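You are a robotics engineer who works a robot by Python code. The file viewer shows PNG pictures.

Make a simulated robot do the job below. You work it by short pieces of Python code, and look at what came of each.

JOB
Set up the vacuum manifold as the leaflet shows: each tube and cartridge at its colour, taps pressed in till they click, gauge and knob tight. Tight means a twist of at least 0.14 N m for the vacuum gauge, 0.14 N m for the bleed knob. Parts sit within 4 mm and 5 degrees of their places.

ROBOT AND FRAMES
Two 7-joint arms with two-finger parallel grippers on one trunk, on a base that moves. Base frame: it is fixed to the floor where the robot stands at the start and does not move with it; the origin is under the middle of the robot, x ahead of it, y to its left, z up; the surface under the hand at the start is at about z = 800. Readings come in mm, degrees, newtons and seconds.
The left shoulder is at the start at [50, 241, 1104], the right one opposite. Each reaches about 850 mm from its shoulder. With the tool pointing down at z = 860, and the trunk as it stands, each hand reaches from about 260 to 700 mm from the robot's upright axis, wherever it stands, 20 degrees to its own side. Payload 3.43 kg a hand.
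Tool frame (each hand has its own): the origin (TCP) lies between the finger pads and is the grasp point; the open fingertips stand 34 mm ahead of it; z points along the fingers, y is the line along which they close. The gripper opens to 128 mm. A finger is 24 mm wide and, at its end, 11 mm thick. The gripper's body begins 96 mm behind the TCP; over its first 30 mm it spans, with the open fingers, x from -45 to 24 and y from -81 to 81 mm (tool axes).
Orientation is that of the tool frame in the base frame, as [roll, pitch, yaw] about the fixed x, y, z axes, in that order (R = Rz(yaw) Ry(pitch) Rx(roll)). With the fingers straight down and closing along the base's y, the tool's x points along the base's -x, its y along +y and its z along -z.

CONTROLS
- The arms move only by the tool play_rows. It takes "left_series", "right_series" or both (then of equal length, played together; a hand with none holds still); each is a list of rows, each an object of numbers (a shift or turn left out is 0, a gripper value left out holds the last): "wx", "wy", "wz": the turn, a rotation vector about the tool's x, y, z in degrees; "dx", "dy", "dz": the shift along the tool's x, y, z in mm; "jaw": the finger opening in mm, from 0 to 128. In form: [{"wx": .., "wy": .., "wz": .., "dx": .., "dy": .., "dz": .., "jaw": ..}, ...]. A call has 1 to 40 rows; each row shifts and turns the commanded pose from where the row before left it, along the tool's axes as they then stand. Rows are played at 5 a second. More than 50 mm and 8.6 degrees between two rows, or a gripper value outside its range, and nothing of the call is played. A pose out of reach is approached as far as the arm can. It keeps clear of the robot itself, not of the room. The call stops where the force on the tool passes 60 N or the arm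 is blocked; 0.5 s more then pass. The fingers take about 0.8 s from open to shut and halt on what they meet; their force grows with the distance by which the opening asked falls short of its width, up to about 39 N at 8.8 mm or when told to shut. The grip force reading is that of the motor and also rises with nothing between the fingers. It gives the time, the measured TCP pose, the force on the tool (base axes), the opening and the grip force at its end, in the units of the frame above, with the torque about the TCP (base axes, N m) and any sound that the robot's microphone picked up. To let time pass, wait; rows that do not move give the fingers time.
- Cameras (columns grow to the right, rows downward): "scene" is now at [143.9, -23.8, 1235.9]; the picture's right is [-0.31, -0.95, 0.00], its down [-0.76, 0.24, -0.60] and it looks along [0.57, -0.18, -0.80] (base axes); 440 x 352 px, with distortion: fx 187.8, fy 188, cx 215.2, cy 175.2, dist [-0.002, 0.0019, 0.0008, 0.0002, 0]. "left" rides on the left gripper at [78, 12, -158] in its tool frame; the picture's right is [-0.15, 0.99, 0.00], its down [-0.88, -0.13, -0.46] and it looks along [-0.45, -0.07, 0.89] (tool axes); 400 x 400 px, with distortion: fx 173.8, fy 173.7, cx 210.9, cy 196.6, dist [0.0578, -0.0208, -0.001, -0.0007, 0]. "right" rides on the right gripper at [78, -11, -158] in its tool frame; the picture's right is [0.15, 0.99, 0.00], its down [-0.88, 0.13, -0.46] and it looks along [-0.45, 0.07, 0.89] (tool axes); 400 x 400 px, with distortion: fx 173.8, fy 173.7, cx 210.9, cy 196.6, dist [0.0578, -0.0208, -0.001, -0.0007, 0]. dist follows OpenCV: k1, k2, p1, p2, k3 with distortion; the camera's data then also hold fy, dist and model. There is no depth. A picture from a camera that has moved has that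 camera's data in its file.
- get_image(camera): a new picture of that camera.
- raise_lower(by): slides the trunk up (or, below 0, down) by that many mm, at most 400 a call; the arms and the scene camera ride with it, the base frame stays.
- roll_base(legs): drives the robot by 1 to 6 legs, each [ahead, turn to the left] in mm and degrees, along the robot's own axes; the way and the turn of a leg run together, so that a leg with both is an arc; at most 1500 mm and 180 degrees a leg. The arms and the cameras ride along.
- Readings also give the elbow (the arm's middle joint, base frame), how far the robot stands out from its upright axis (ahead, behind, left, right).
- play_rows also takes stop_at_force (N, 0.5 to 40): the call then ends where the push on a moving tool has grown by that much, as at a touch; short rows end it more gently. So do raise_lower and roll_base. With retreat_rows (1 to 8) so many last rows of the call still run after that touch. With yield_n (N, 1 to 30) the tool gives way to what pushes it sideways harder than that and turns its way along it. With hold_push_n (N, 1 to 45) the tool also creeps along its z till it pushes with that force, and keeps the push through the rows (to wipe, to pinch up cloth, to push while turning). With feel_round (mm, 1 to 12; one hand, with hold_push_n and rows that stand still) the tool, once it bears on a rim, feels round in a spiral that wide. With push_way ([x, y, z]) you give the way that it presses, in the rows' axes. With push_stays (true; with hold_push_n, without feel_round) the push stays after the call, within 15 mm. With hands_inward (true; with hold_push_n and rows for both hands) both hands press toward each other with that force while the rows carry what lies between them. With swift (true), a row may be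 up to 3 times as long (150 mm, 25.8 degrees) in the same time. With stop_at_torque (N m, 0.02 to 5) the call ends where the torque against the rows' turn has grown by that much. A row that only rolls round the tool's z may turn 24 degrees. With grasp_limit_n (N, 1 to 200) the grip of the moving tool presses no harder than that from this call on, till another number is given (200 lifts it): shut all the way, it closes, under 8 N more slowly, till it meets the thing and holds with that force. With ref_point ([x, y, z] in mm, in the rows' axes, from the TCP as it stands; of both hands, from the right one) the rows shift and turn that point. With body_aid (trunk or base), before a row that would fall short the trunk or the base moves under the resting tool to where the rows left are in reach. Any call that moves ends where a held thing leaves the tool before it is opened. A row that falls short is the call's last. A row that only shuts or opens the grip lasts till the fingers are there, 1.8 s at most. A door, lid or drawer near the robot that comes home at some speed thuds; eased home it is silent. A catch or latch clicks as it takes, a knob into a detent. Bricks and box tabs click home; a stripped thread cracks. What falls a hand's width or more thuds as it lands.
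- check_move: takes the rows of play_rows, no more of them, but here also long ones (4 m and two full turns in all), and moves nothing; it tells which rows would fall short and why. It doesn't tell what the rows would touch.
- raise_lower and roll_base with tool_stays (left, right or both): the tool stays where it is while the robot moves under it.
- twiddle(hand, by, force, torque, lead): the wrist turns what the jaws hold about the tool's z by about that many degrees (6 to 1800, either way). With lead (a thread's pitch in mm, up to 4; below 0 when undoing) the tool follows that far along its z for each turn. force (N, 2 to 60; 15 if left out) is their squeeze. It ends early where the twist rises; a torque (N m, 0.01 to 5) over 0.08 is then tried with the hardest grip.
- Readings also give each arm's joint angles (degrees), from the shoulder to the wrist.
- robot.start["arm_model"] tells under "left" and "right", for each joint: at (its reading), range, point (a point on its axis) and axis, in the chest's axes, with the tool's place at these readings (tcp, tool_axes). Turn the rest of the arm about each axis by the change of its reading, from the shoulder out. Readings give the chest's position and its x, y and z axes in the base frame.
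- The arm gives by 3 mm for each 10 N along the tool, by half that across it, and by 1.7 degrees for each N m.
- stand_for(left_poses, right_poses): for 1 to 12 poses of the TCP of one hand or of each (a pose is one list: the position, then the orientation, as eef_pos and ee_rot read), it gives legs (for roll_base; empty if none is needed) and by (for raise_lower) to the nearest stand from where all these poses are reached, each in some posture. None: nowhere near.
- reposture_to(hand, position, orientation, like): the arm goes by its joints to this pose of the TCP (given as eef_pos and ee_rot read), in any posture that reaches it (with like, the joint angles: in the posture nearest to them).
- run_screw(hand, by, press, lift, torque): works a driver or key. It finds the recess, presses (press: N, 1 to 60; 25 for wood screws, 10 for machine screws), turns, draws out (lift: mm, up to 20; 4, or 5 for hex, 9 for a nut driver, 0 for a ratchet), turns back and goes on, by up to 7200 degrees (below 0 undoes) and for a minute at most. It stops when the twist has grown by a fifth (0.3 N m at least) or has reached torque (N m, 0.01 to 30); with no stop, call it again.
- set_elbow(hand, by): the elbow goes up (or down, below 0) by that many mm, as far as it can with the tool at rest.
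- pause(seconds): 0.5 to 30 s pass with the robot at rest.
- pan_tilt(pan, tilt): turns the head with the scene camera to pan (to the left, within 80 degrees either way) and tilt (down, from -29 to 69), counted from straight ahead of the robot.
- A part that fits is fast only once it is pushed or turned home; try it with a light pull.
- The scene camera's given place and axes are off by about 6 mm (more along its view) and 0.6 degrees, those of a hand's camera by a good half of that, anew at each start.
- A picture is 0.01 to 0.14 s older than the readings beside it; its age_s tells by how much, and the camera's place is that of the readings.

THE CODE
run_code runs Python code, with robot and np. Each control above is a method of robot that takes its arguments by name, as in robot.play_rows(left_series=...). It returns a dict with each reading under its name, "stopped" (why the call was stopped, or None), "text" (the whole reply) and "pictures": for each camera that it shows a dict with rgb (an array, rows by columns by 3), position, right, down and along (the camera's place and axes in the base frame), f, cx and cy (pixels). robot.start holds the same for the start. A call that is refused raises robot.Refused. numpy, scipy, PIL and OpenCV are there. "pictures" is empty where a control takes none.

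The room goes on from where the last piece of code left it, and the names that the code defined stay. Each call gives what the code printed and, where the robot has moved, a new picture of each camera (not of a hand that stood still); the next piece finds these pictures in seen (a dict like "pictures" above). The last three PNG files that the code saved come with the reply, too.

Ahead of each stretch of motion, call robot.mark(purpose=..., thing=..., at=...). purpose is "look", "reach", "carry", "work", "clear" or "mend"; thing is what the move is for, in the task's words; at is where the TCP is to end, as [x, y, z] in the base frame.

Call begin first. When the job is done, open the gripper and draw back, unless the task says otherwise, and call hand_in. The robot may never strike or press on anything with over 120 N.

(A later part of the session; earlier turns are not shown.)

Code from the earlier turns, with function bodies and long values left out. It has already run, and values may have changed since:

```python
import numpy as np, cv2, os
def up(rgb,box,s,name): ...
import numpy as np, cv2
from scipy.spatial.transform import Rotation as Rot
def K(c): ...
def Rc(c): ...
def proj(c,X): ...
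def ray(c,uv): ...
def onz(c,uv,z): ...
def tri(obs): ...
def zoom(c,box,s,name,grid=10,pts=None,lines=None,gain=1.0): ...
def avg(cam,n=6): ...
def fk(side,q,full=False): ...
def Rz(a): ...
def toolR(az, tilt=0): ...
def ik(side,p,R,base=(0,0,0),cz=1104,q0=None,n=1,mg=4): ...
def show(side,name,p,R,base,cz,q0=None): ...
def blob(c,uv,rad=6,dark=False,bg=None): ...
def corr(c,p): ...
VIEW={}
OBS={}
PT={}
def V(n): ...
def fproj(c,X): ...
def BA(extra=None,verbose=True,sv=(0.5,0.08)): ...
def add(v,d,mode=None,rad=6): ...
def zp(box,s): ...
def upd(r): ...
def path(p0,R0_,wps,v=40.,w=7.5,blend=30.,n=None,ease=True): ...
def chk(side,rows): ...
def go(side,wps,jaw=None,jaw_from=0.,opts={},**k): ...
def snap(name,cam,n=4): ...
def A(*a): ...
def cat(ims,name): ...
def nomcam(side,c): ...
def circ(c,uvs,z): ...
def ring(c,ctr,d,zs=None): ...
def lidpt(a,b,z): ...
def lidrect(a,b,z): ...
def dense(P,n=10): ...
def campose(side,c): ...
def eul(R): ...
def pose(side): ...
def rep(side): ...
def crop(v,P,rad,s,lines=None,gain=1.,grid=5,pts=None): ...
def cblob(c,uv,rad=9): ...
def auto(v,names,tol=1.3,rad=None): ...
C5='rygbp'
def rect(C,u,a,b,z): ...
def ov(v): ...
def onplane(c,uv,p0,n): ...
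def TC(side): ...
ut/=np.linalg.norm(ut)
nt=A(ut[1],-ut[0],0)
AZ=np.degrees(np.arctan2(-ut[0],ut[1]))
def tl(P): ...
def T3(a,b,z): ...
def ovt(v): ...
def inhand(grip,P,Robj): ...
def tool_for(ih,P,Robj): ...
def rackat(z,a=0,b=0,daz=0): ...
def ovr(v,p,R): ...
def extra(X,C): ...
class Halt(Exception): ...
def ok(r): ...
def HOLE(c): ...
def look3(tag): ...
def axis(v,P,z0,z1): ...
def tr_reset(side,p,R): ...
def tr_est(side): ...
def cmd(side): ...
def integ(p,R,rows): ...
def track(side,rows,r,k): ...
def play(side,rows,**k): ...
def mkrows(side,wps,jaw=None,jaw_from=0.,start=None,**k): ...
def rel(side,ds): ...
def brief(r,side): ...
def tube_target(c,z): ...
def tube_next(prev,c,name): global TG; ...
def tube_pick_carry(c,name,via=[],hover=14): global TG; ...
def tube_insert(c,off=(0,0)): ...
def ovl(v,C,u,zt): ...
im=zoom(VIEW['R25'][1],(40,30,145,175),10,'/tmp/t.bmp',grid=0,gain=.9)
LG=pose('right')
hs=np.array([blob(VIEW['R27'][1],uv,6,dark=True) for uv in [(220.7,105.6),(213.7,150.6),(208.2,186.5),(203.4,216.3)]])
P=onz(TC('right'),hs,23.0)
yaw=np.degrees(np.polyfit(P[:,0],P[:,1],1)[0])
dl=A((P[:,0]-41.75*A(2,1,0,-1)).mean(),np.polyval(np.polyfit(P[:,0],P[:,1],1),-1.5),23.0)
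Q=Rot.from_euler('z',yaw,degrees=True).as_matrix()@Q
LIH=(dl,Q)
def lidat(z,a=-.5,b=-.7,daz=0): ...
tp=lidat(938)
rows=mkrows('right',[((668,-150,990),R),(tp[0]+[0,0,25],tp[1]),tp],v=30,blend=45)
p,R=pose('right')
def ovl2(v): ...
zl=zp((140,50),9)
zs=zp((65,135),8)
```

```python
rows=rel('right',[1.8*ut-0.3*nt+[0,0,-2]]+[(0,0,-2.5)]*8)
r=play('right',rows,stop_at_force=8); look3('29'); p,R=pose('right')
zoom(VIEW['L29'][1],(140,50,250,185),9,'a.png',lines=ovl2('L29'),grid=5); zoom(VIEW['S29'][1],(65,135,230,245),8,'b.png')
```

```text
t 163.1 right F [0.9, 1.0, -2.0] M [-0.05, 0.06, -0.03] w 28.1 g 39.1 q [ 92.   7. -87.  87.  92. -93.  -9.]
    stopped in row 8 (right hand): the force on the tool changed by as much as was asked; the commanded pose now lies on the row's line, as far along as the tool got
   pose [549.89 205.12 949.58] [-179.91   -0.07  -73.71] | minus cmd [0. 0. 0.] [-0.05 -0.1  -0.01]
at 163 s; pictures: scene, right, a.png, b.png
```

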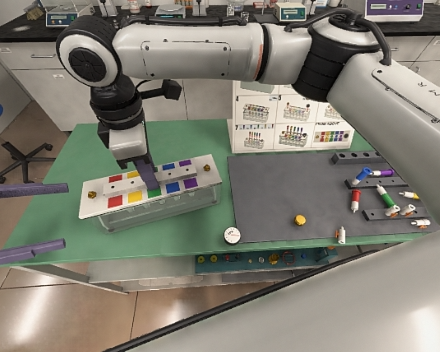

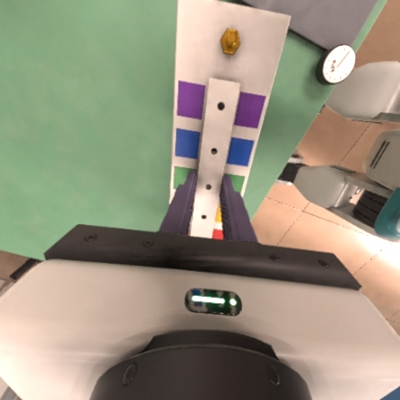

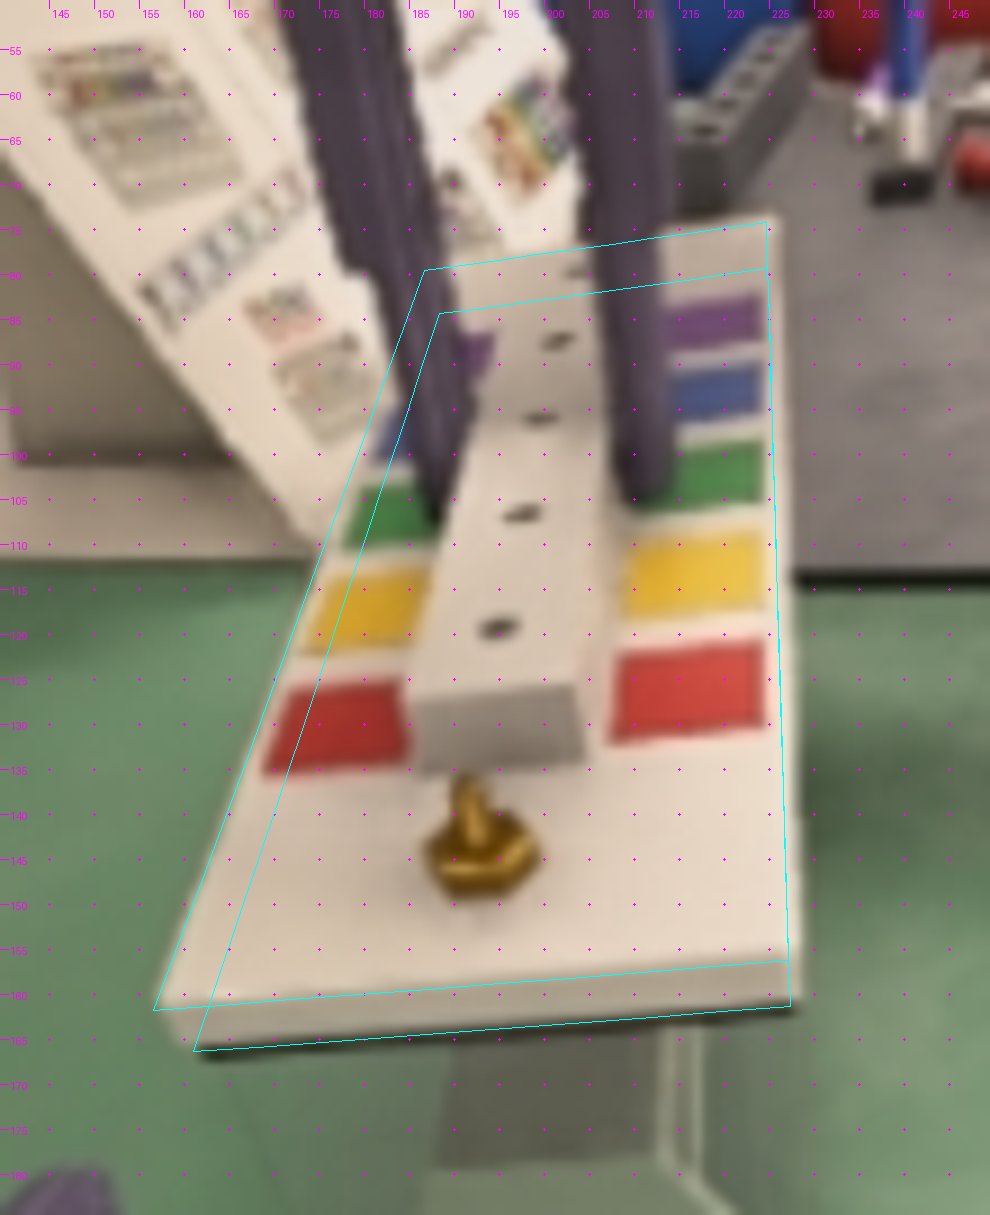

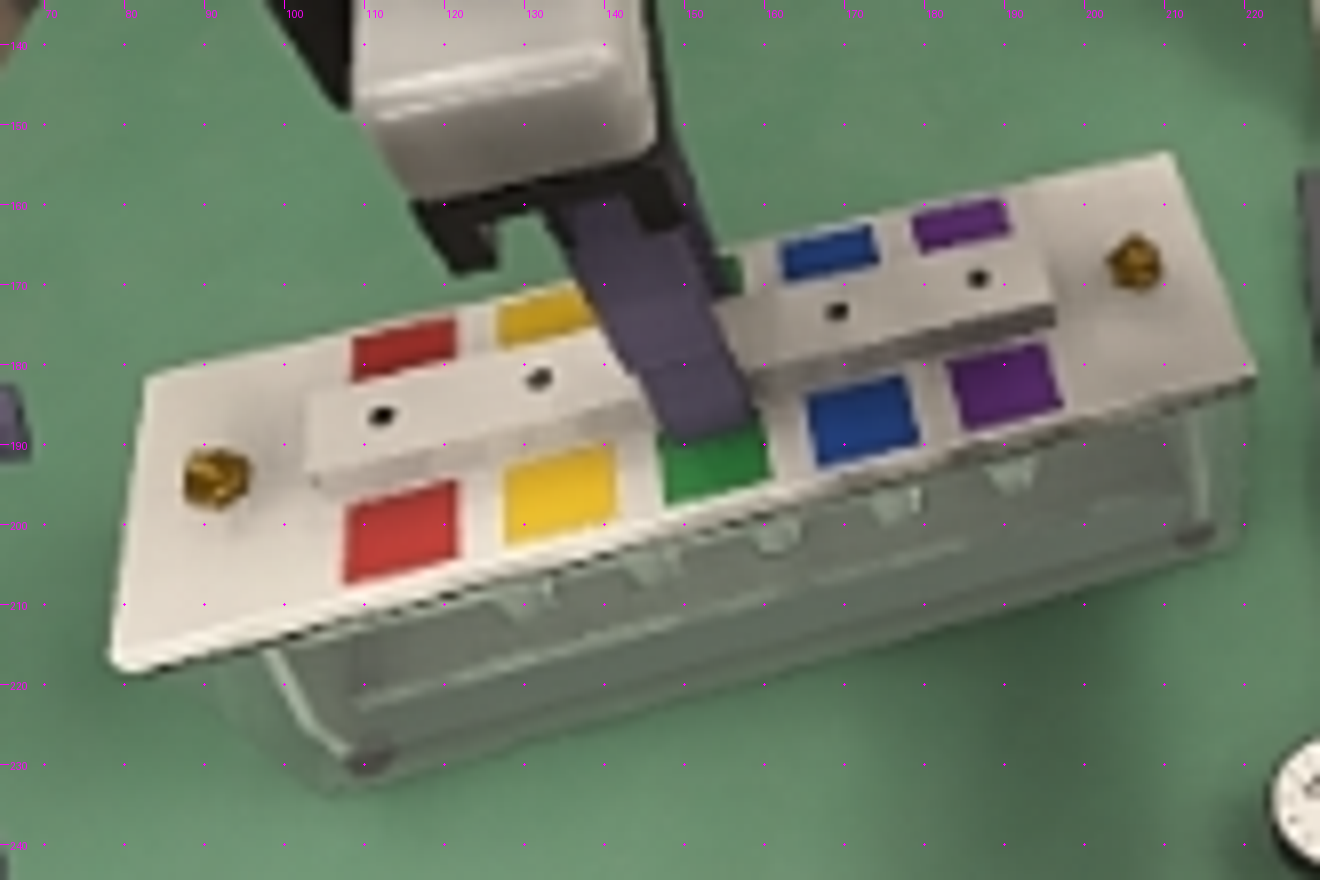

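```python
robot.mark(purpose='clear',thing='lid',at=[550,205,1000])
ok(play('right',[dict(jaw=44)])); snap('R30','right')
p,R=cmd('right'); G=PT['gauge']; Rg=toolR(106.5)
robot.mark(purpose='reach',thing='vacuum gauge',at=[449,17,849])
rows=mkrows('right',[(p+[0,0,45],R),(A(G[0],G[1],985),Rg),(A(G[0],G[1],880),Rg)],jaw=62,jaw_from=.2,blend=40)
t=chk('right',rows); print(t)
if 'every row' in t:
    ok(play('right',rows)); look3('31')
    cat([crop('R31',G,40,9,lines=[ring(V('R31'),G,43)]),crop('L31',G,25,14,lines=[ring(V('L31'),G,43),ring(V('L31'),G-[0,0,15],43),ring(V('L31'),A(G[0],G[1],800),16)])],'c.png')
    zoom(VIEW['L31'][1],(150,60,240,175),10,'a.png',grid=5); zoom(VIEW['S31'][1],(70,140,230,225),9,'b.png',grid=5)
```

```text
t 163.6 right F [1.0, -0.6, 0.2] M [-0.01, 0.0, 0.03] w 43.9 g 0.1 q [ 92.   7. -87.  87.  92. -93.  -9.]
    right_mean force: [-0.04, -0.5, -0.9]
   pose [549.94 205.29 949.62] [-179.92   -0.05  -73.71] | minus cmd [0.02 0.08 0.02] [-0.03 -0.08  0.01]
every row is in reach
t 166.4 right F [0.7, 0.6, 0.5] M [0.0, 0.01, 0.04] w 62.2 g 0.0 q [ 83.  38. -92. 136.  82. -89.   8.]
   pose [449.51  17.65 881.02] [180.    -0.06 -73.3 ] | minus cmd [0.13 0.07 0.68] [-0.06 -0.01  0.22]
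at 166 s; pictures: scene, right, c.png, a.png, b.png
```

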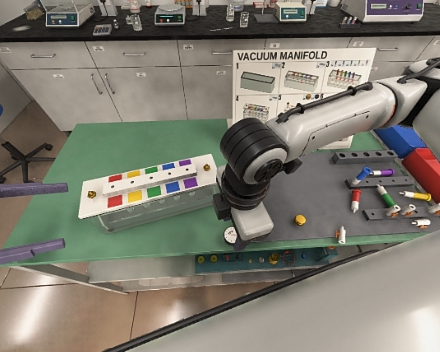

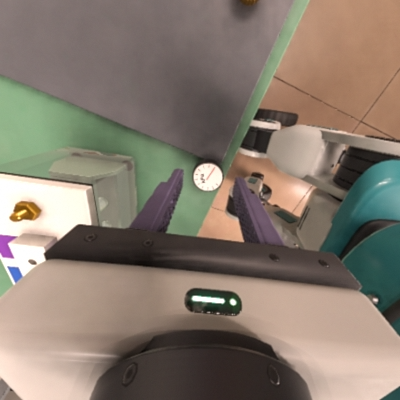

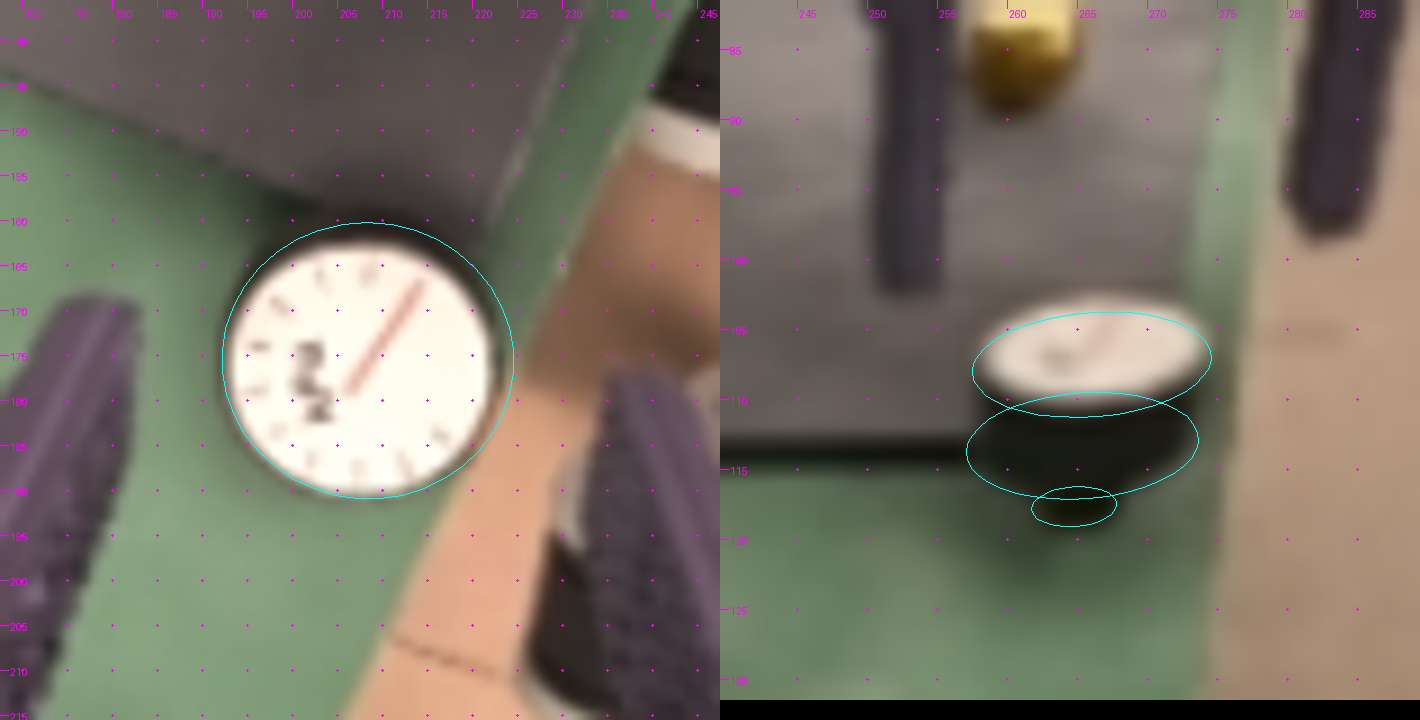

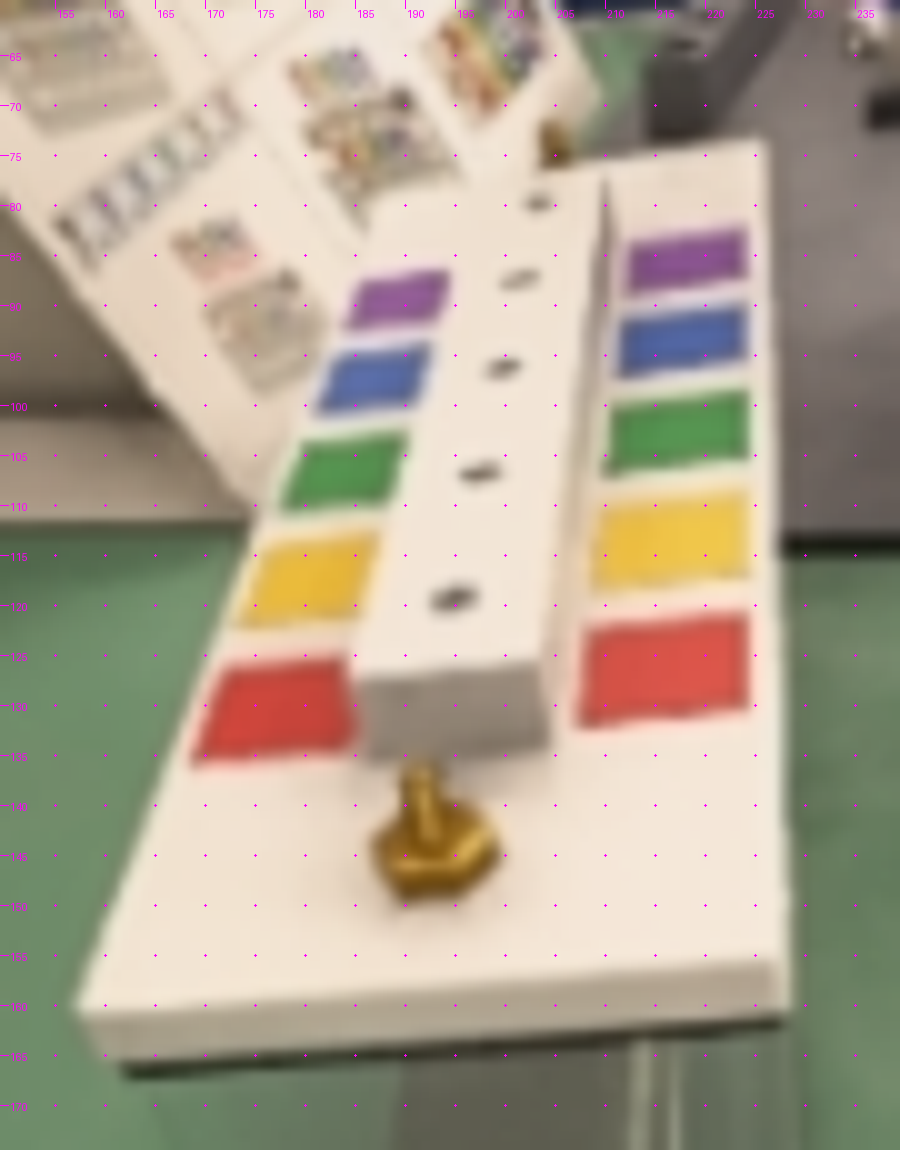

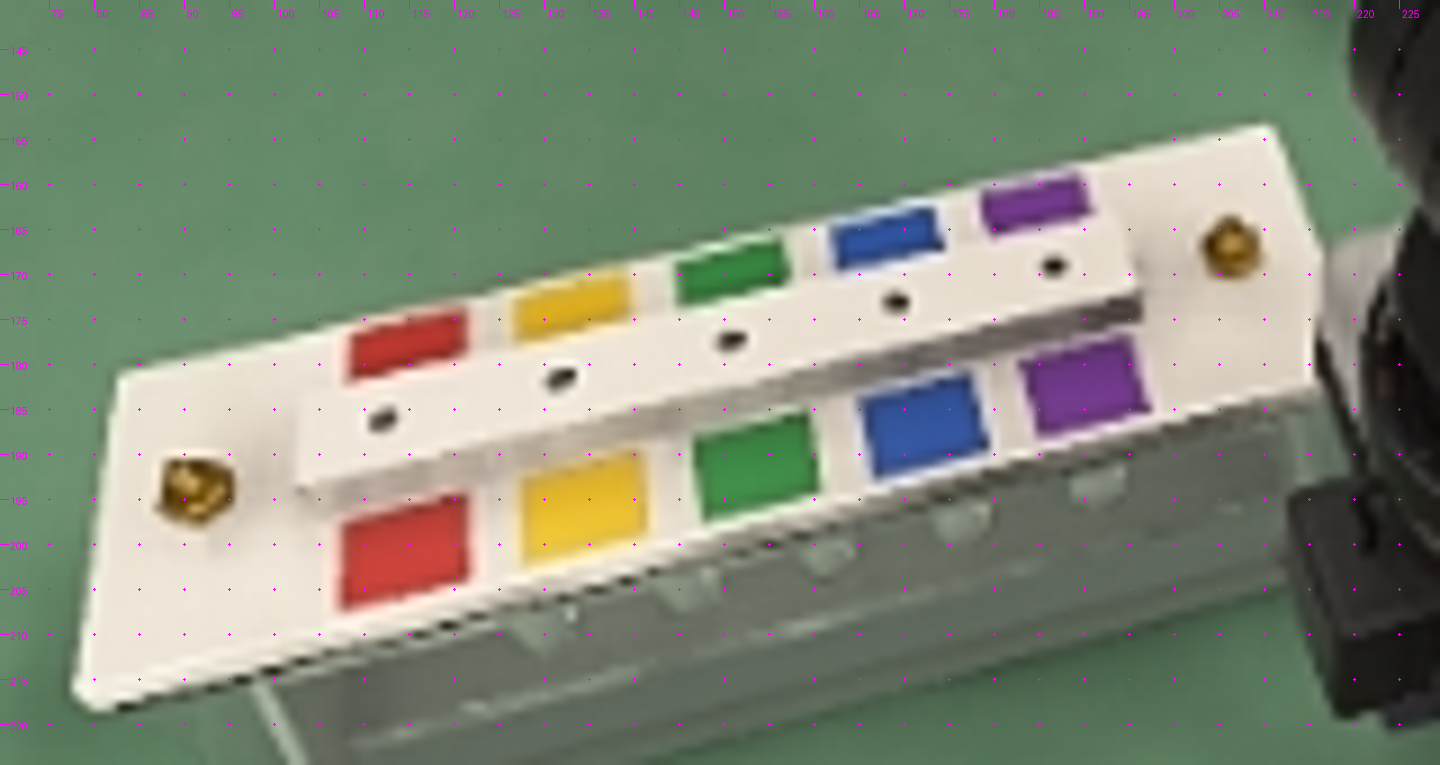

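```python
add('R31',dict(gauge=(207.6,176.7))); add('L31',dict(gauge=(266.3,106.1)))
Gx,e=tri([(V(v),uv) for (v,q),uv in OBS.items() if q=='gauge']); print(Gx,e)
print(onz(V('R31'),(207.6,176.7),829),tri([(V('R31'),(207.6,176.7)),(V('L31'),(266.3,106.1))]))
zl=zp((150,60),10); zs=zp((70,140),9)
add('L31',dict(P_r=zl(454,599),P_y=zl(479,472),P_g=zl(503,368),P_b=zl(520,280),P_p=zl(538,202)),'dark',4)
add('S31',dict(P_r=zs(383,418),P_y=zs(561,378),P_g=zs(732,340),P_b=zs(896,302),P_p=zs(1053,266)),'dark',4)
add('R30',dict(P_p=(220.7,105.6),P_b=(213.7,150.6),P_g=(208.2,186.5),P_y=(203.4,216.3)),'dark',6)
for c in C5:
    o=[(V(v),uv) for (v,q),uv in OBS.items() if q=='P_'+c]; X,e=tri(o); PT['P_'+c]=X; print(c,tl(X),e,'| L+S',tl(tri(o[:2])[0]),'| R', tl(onz(o[2][0],o[2][1],926.3)) if len(o)>2 else '')
print('stud top L',tl(onplane(V('L31'),zl(421,772),T3(131,0,0),ut)),'hex top',tl(onplane(V('L31'),zl(434,835),T3(131,0,0),ut)))
zoom(VIEW['R31'][1],(0,170,70,260),10,'a.png',grid=5,pts=proj(V('R31'),[T3(-132.5,-.8,912),T3(-132.5,-.8,916),T3(-132.5,-.8,925),PT['P_p']]))
```

```text
[449.19  17.26 828.03] [0.8, 0.7, 0.5, 0.3, 1.5, 0.8, 0.3, 0.7, 0.5, 0.5, 1.4, 2.1]
[450.36  17.83 829.  ] (array([449.7 ,  17.35, 830.18]), [0.8, 0.8])
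r [[ 83.36  -0.89 927.31]] [0.0, 0.0] | L+S [[ 83.36  -0.89 927.31]] | R 
y [[ 41.84  -0.52 927.59]] [0.6, 0.8, 1.1] | L+S [[ 41.07  -0.79 927.21]] | R [[ 43.81   0.01 926.3 ]]
g [[ -0.03  -1.   927.57]] [0.9, 0.7, 1.3] | L+S [[ -0.74  -1.54 927.45]] | R [[  1.43  -0.12 926.3 ]]
b [[-41.94  -0.96 927.34]] [0.8, 0.8, 1.3] | L+S [[-42.66  -1.51 927.33]] | R [[-40.87  -0.07 926.3 ]]
p [[-83.29  -1.25 927.39]] [1.2, 0.6, 1.5] | L+S [[-83.83  -2.1  927.65]] | R [[-82.52  -0.02 926.3 ]]
stud top L [[131.    -1.26 927.89]] hex top [[131.    -1.   918.66]]
at 166 s; pictures: a.png
```

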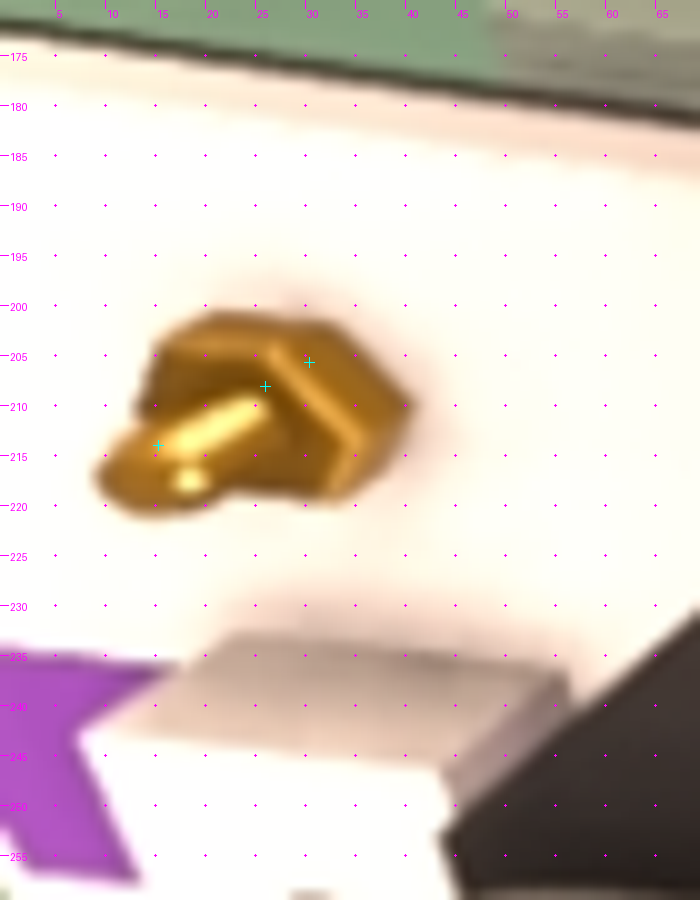

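```python
pm,Rm=pose('right'); d=A(449.8,17.5,0)-A(pm[0],pm[1],0); print(d)
dz=850-pm[2]
ok(play('right',rel('right',[d*.5+[0,0,dz*.3],d*.5+[0,0,dz*.4],(0,0,dz*.2),(0,0,dz*.1)])+[dict(jaw=0)],grasp_limit_n=30)); GG=pose('right'); snap('R32','right')
SG=T3(-131,-.8,927.0)
robot.mark(purpose='carry',thing='vacuum gauge',at=[round(SG[0]),round(SG[1]),975])
p,R=cmd('right')
rows=mkrows('right',[(p+[0,0,20],R)],n=3,ease=False)+mkrows('right',[(p+[0,0,150],R),(A(SG[0],SG[1],1003),Rg),(A(SG[0],SG[1],986),Rg)],start=(p+[0,0,20],R),v=30,blend=30)
ok(play('right',rows)); look3('33'); p,R=pose('right')
gi=GG[1].T@(A(449.8,17.5,829)-GG[0]); print('in hand',gi)
cat([crop('R32',A(449.8,17.5,829),32,9,lines=[ring(V('R32'),A(449.8,17.5,829),42)]),crop('R33',p+R@gi,32,9,lines=[ring(V('R33'),p+R@gi,42)]),crop('L33',SG+[0,0,15],20,14,lines=[axis('L33',SG,915,970)])],'a.png')
cat([crop('S33',SG+[0,0,15],25,14,lines=[axis('S33',SG,915,970)]),zoom(VIEW['R33'][1],(140,100,280,245),5,'/tmp/t.bmp',pts=proj(V('R33'),[PT['P_p'],SG]))],'b.png')
```

```text
[ 0.29 -0.15  0.  ]
t 168.7 right F [-0.4, -0.7, 0.9] M [0.0, 0.02, 0.02] w 40.7 g 26.8 q [ 79.  38. -96. 135.  75. -87.   8.]
   pose [448.8   17.98 848.38] [179.95  -0.17 -73.24] | minus cmd [-0.63  0.38 -0.66] [-0.2   0.01  0.29]
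t 171.0 right F [0.8, -0.8, -0.3] M [0.05, -0.02, -0.01] w 1.0 g 0.2 q [ 95.  38. -80. 134. 102. -97.   8.]
    stopped in row 10 (right hand): the held thing left the tool; the commanded pose is now the measured one
   pose [454.17  17.27 984.04] [179.91   0.09 -73.46] | minus cmd [0. 0. 0.] [0. 0. 0.]
Traceback (most recent call last):
  File "code64", line 9, in <module>
    ok(play('right',rows)); look3('33'); p,R=pose('right')
    ~~^^^^^^^^^^^^^^^^^^^^
  File "code50", line 4, in ok
    if r['stopped']: raise Halt(r['stopped'])
                     ^^^^^^^^^^^^^^^^^^^^^^^^
Halt: stopped in row 10 (right hand): the held thing left the tool; the commanded pose is now the measured one
at 171 s; pictures: scene, right
```

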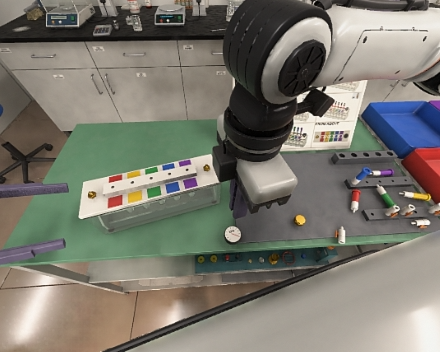

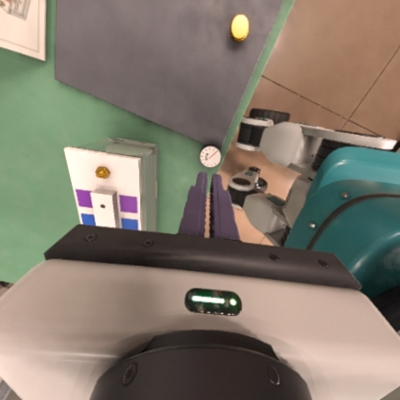

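```python
look3('33'); G0=A(449.8,17.5,829)
cat([crop('R31',G0,32,9,lines=[ring(V('R31'),G0,42)]),crop('R32',G0,32,9,lines=[ring(V('R32'),G0,42)]),crop('R33',G0,24,12,lines=[ring(V('R33'),G0,42)])],'a.png')
cat([crop('L31',G0,18,18,gain=1.6),crop('L33',G0,18,18,gain=1.6),crop('S33',G0,16,18)],'b.png')
print(os.listdir('pics')[-10:], len(os.listdir('pics')))
```

```text
['505_right.json', '488_right.png', '267_left.json', '045_right.png', '212_right.png', '544_right.json', '344_right.json', '501_left.png', '439_right.json', '238_right.png'] 1176
at 171 s; pictures: a.png, b.png
```

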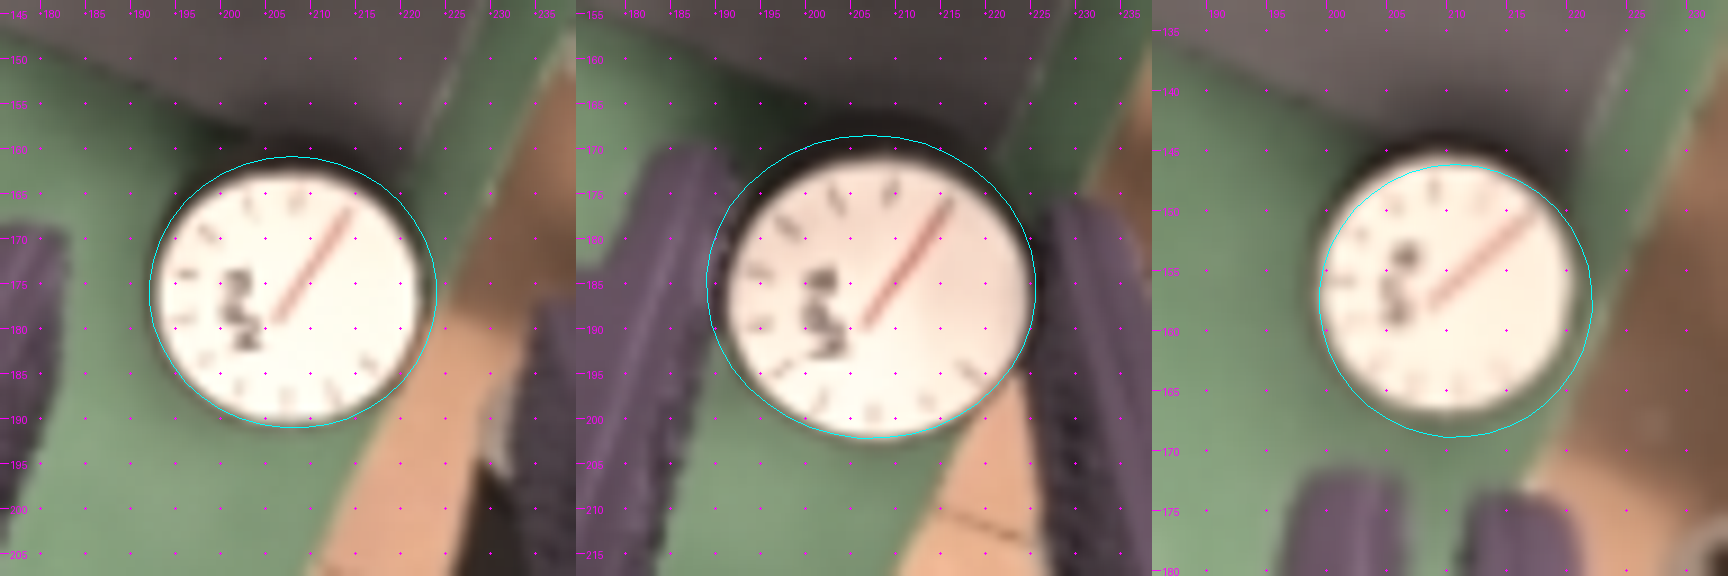

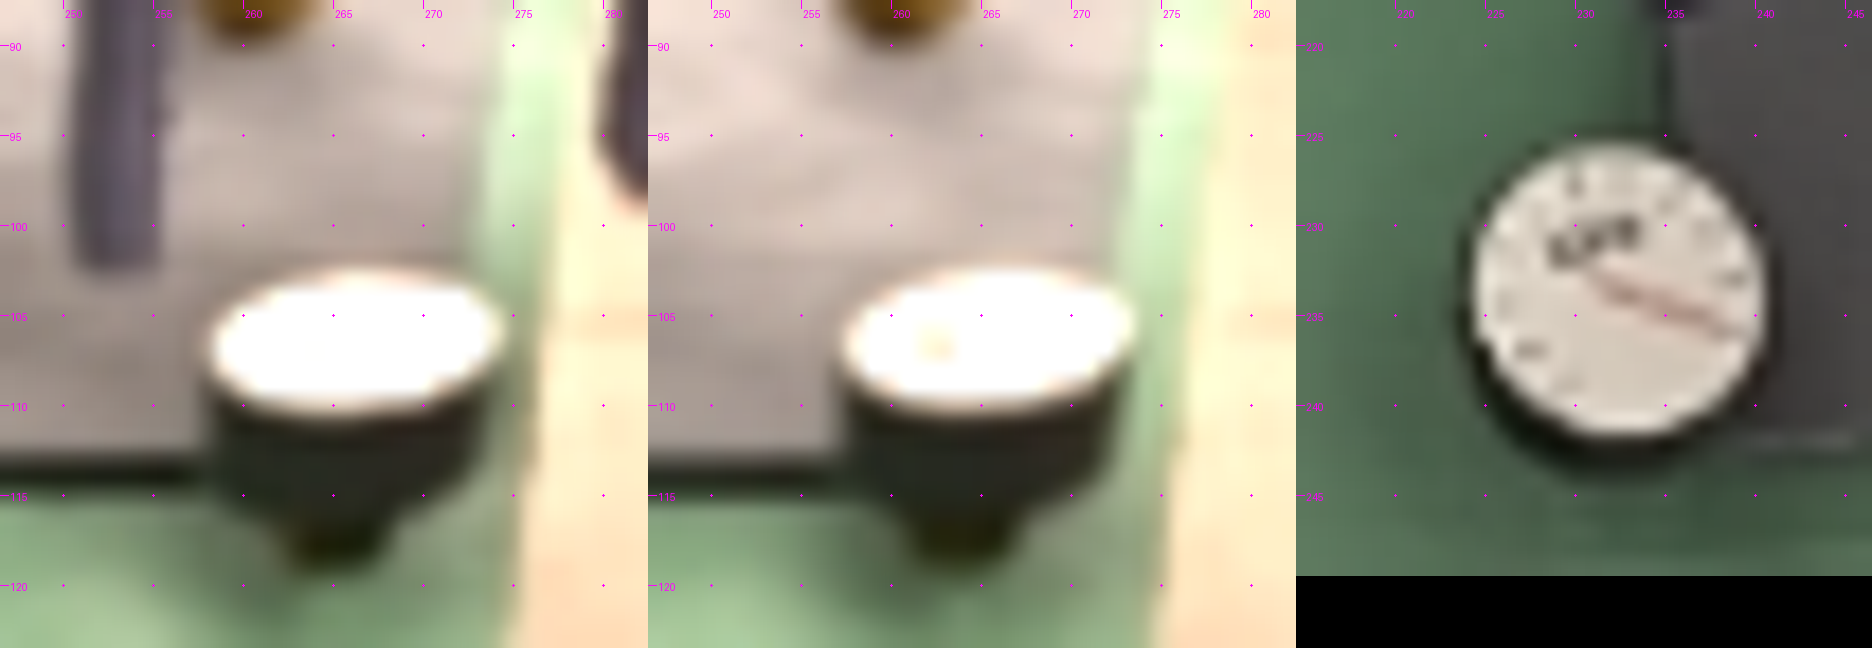

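```python
G2,e=tri([(V('L33'),(265.1,106.0)),(V('S33'),(232.4,233.6)),(V('R33'),(209.9,155.9))]); print(G2,e)
robot.mark(purpose='mend',thing='vacuum gauge',at=[round(G2[0]),round(G2[1]),843])
ok(play('right',[dict(jaw=62)]+mkrows('right',[(A(G2[0],G2[1],900),Rg),(A(G2[0],G2[1],843),Rg)],v=30)))
snap('R34','right')
ok(play('right',[dict(jaw=0)],grasp_limit_n=200)); GG=pose('right'); snap('R35','right'); snap('L35','left')
r=play('right',[dict(dz=-3),dict(dz=-4),dict(dz=-3)]); snap('R36','right',1); snap('L36','left',1)
r=upd(robot.pause(seconds=1.0)); brief(r,'right'); snap('R37','right',2); snap('L37','left',2)
cat([zoom(VIEW[v][1],(180,150,240,215),6,'/tmp/t.bmp') for v in('R34','R35','R36','R37')],'a.png')
cat([zoom(VIEW[v][1],(245,85,290,130),9,'/tmp/t.bmp',gain=1.4) for v in('L35','L36','L37')],'b.png')
```

```text
[452.24  15.04 829.41] [0.5, 0.7, 0.8]
t 173.9 right F [-0.3, 0.3, -0.5] M [0.02, 0.0, -0.05] w 61.4 g 0.0 q [ 78.  39. -96. 134.  74. -86.   6.]
   pose [454.65  13.87 843.6 ] [179.87  -0.09 -73.33] | minus cmd [ 1.11 -0.44  0.3 ] [-0.01  0.17  0.08]
t 175.3 right F [-0.4, 0.4, -0.1] M [-0.02, 0.02, 0.01] w 40.6 g 39.0 q [ 78.  39. -96. 134.  74. -86.   6.]
    right_mean force: [-0.18, -0.06, 0.23]
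   pose [454.68  13.9  843.92] [179.94  -0.07 -73.32] | minus cmd [ 0.77 -0.28  0.42] [0.03 0.11 0.06]
t 176.2 right F [-0.2, -0.8, -1.0] M [0.02, -0.04, -0.01] w 40.6 g 38.6 q [ 79.  39. -95. 135.  76. -87.   7.]
   pose [453.26  15.88 852.4 ] [-179.98    0.08  -73.37] | minus cmd [-0.47  1.23 -0.83] [0.13 0.04 0.01]
t 177.2 right F [-0.5, 0.2, -0.8] M [-0.04, -0.03, -0.01] w 40.6 g 39.0 q [ 79.  39. -95. 135.  76. -87.   7.]
    right_mean force: [-0.26, -0.12, -0.74]
at 177 s; pictures: scene, right, a.png, b.png
```

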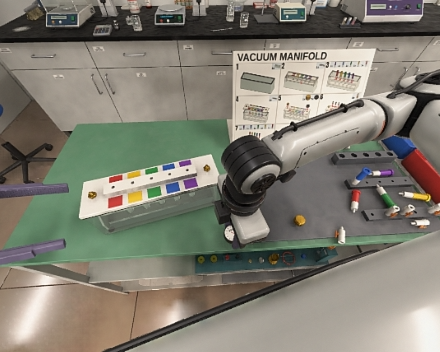

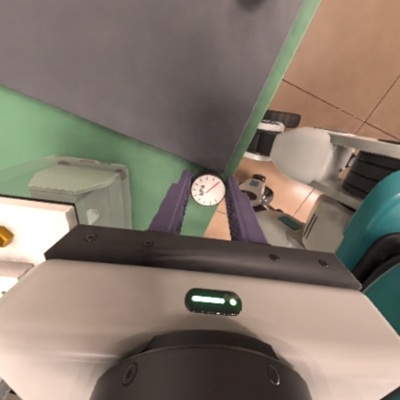

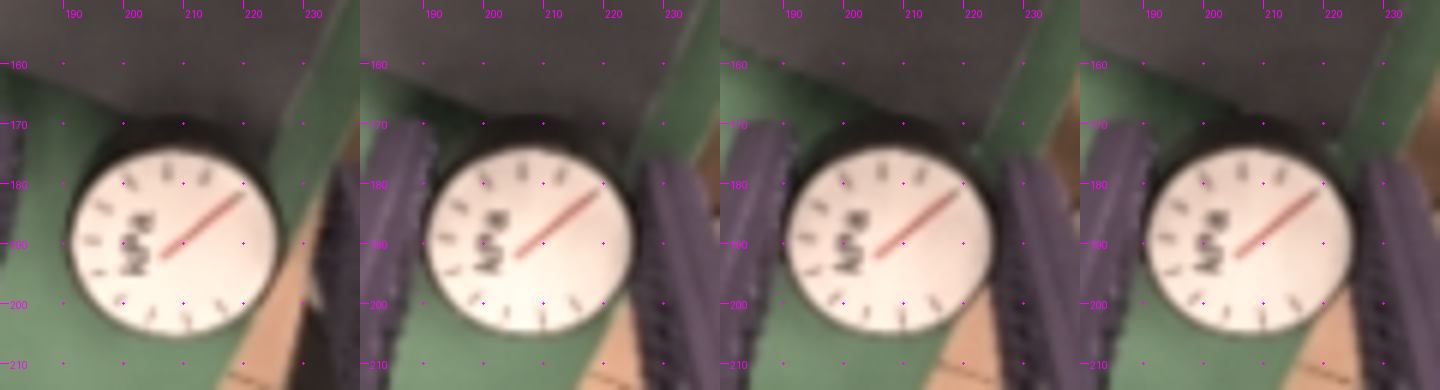

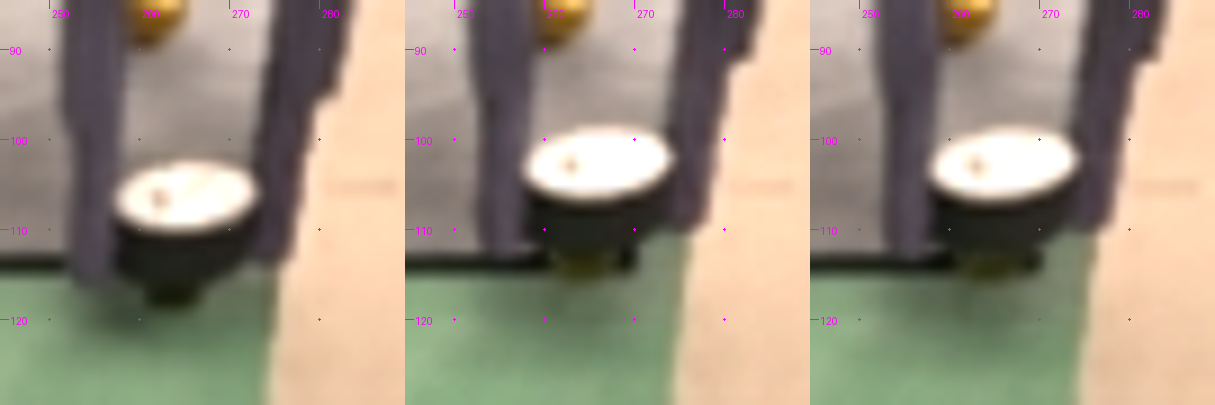

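```python
robot.mark(purpose='carry',thing='vacuum gauge',at=[round(SG[0]),round(SG[1]),971])
rows=mkrows('right',[((490,10,885),Rg),((495,15,992),Rg),(A(SG[0],SG[1],995),Rg),(A(SG[0],SG[1],980),Rg)],v=18,blend=20)
print(len(rows)); ok(play('right',rows)); look3('38'); p,R=pose('right')
gi=onplane(TC('right'),(207.9,189.8),(0,0,14.5),(0,0,1)); print('in hand',gi)
cat([crop('R38',p+R@gi,32,9,lines=[ring(V('R38'),p+R@gi,42)]),crop('L38',SG+[0,0,15],20,14,lines=[axis('L38',SG,915,970)]),crop('S38',SG+[0,0,15],25,12,lines=[axis('S38',SG,915,970)])],'a.png')
zoom(VIEW['R38'][1],(140,100,280,245),7,'b.png',pts=proj(V('R38'),[PT['P_p'],SG]),lines=[proj(V('R38'),rect(T3(0,-.9,0),ut,155,46.3,913))])
```

```text
18
t 181.3 right F [-0.1, 0.0, -0.2] M [0.01, -0.01, -0.01] w 40.6 g 39.2 q [ 93.  30. -83. 104.  95. -98. -16.]
   pose [584.4   80.22 978.23] [179.85   0.07 -73.37] | minus cmd [-1.3   0.72 -1.3 ] [0.07 0.12 0.05]
in hand [-1.5   0.22 14.5 ]
at 181 s; pictures: scene, right, a.png, b.png
```

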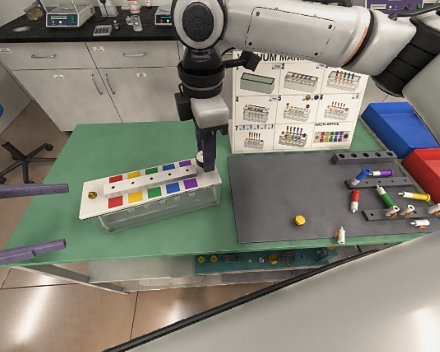

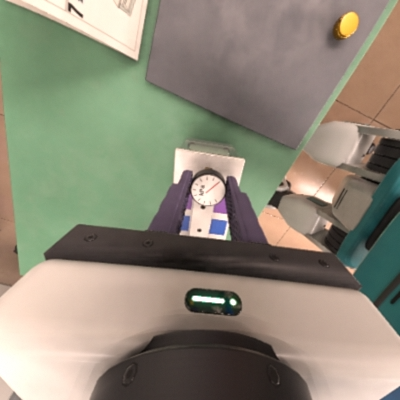

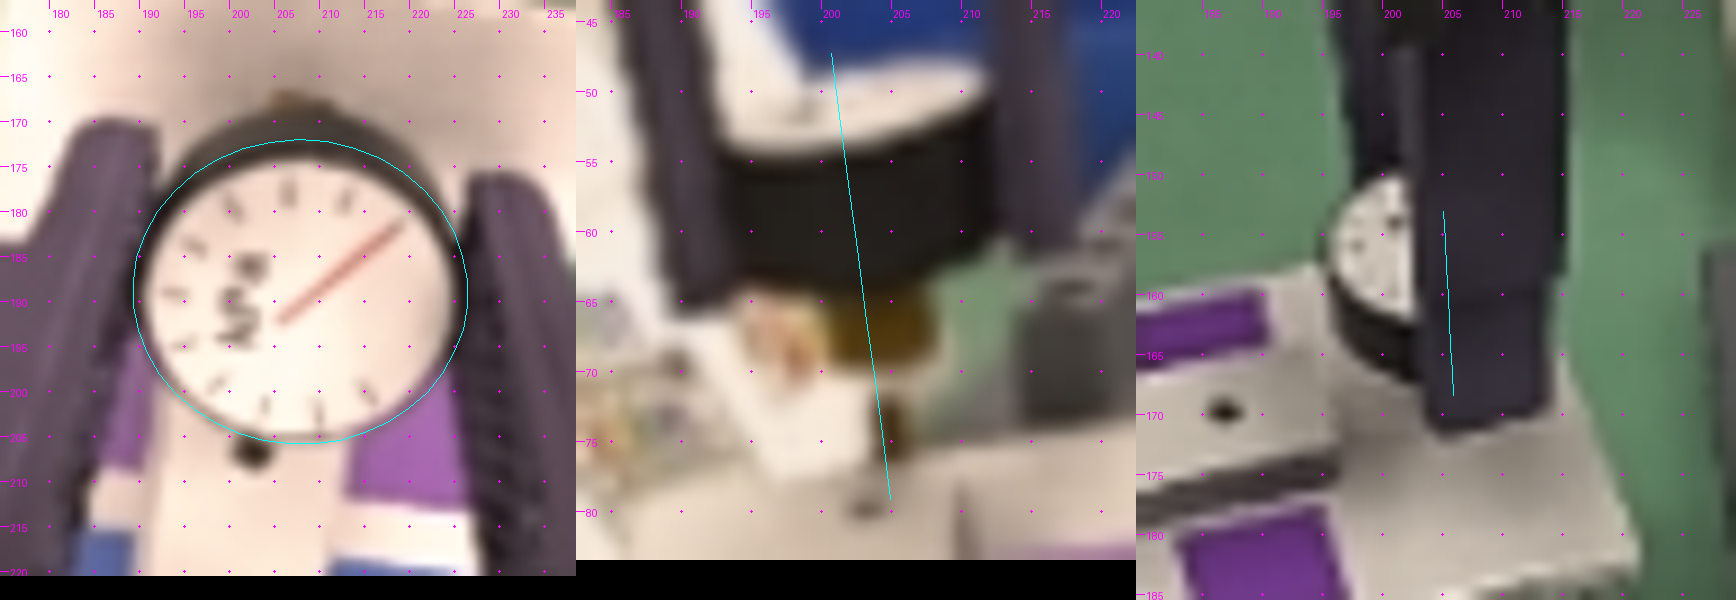

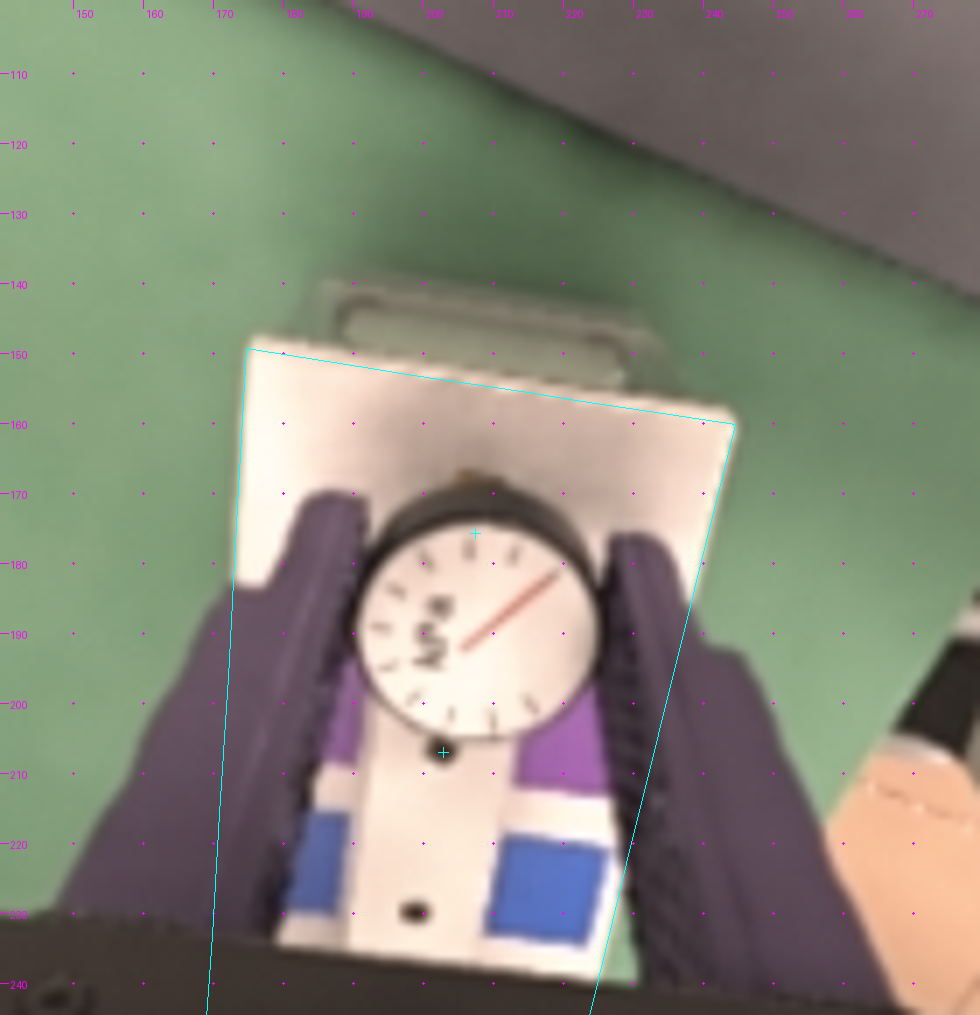

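```python
robot.mark(purpose='work',thing='vacuum gauge',at=[round(SG[0]),round(SG[1]),964])
rows=rel('right',[-3.9*ut+.5*nt,(0,0,-1)]+[(0,0,-2)]*8)
r=play('right',rows,stop_at_force=4); look3('39'); p,R=pose('right'); print(tl(p))
cat([crop('L39',SG+[0,0,15],20,14,lines=[axis('L39',SG,915,970)]),zoom(VIEW['R39'][1],(160,135,260,240),6,'/tmp/t.bmp',pts=proj(V('R39'),[PT['P_p'],PT['P_b']]))],'a.png')
```

```text
t 183.7 right F [0.3, -0.3, 0.6] M [0.05, -0.08, 0.0] w 40.6 g 38.9 q [ 92.  31. -84. 104.  94. -96. -16.]
    stopped in row 10 (right hand): the force on the tool changed by as much as was asked; the commanded pose now lies on the row's line, as far along as the tool got
   pose [586.12  77.05 967.83] [-179.99    0.03  -73.41] | minus cmd [0. 0. 0.] [ 0.06 -0.04  0.01]
[[-132.96   -1.3   967.83]]
at 184 s; pictures: scene, right, a.png
```

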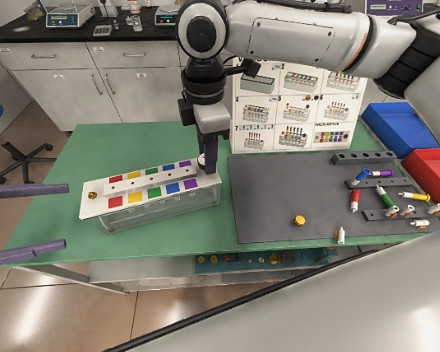

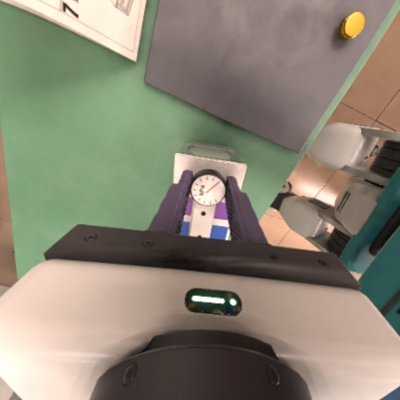

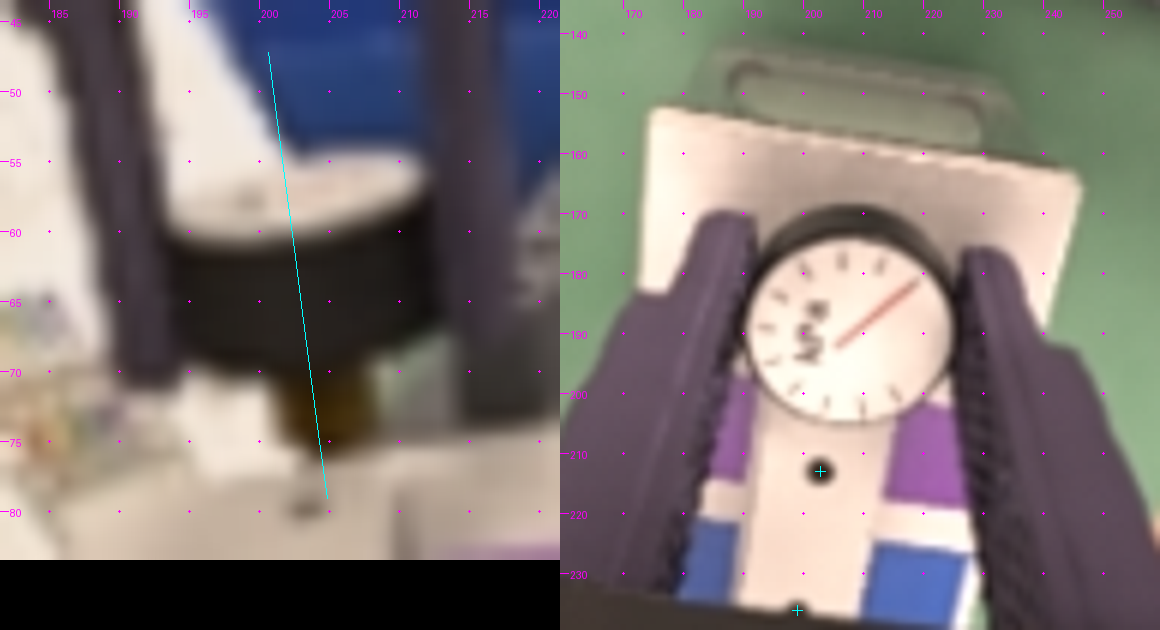

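```python
z0=pose('right')[0][2]
try:
    r=play('right',[dict(wz=w) for w in (10,20,22,22,22,22,22,20,10)],ref_point=[-2.0,0.1,0],hold_push_n=3,stop_at_torque=0.15)
except robot.Refused as e:
    print('refused',e)
look3('40'); p,R=pose('right'); print(tl(p),p[2]-z0)
cat([crop('L40',SG+[0,0,15],20,14,lines=[axis('L40',SG,915,970)]),zoom(VIEW['R40'][1],(160,105,260,240),5,'/tmp/t.bmp',pts=proj(V('R40'),[PT['P_'+c] for c in C5]))],'a.png')
```

```text
t 186.1 right F [1.0, 0.2, 2.8] M [0.02, 0.03, 0.0] w 40.6 g 39.2 q [ 91.  30. -83. 104.  93. -97. 155.]
   pose [585.66  80.92 967.79] [179.92  -0.02 116.3 ] | minus cmd [ 0.  0. -0.] [ 0.07 -0.09 -0.24]
[[-129.12   -0.64  967.79]] -0.042841224382641485
at 186 s; pictures: scene, right, a.png
```

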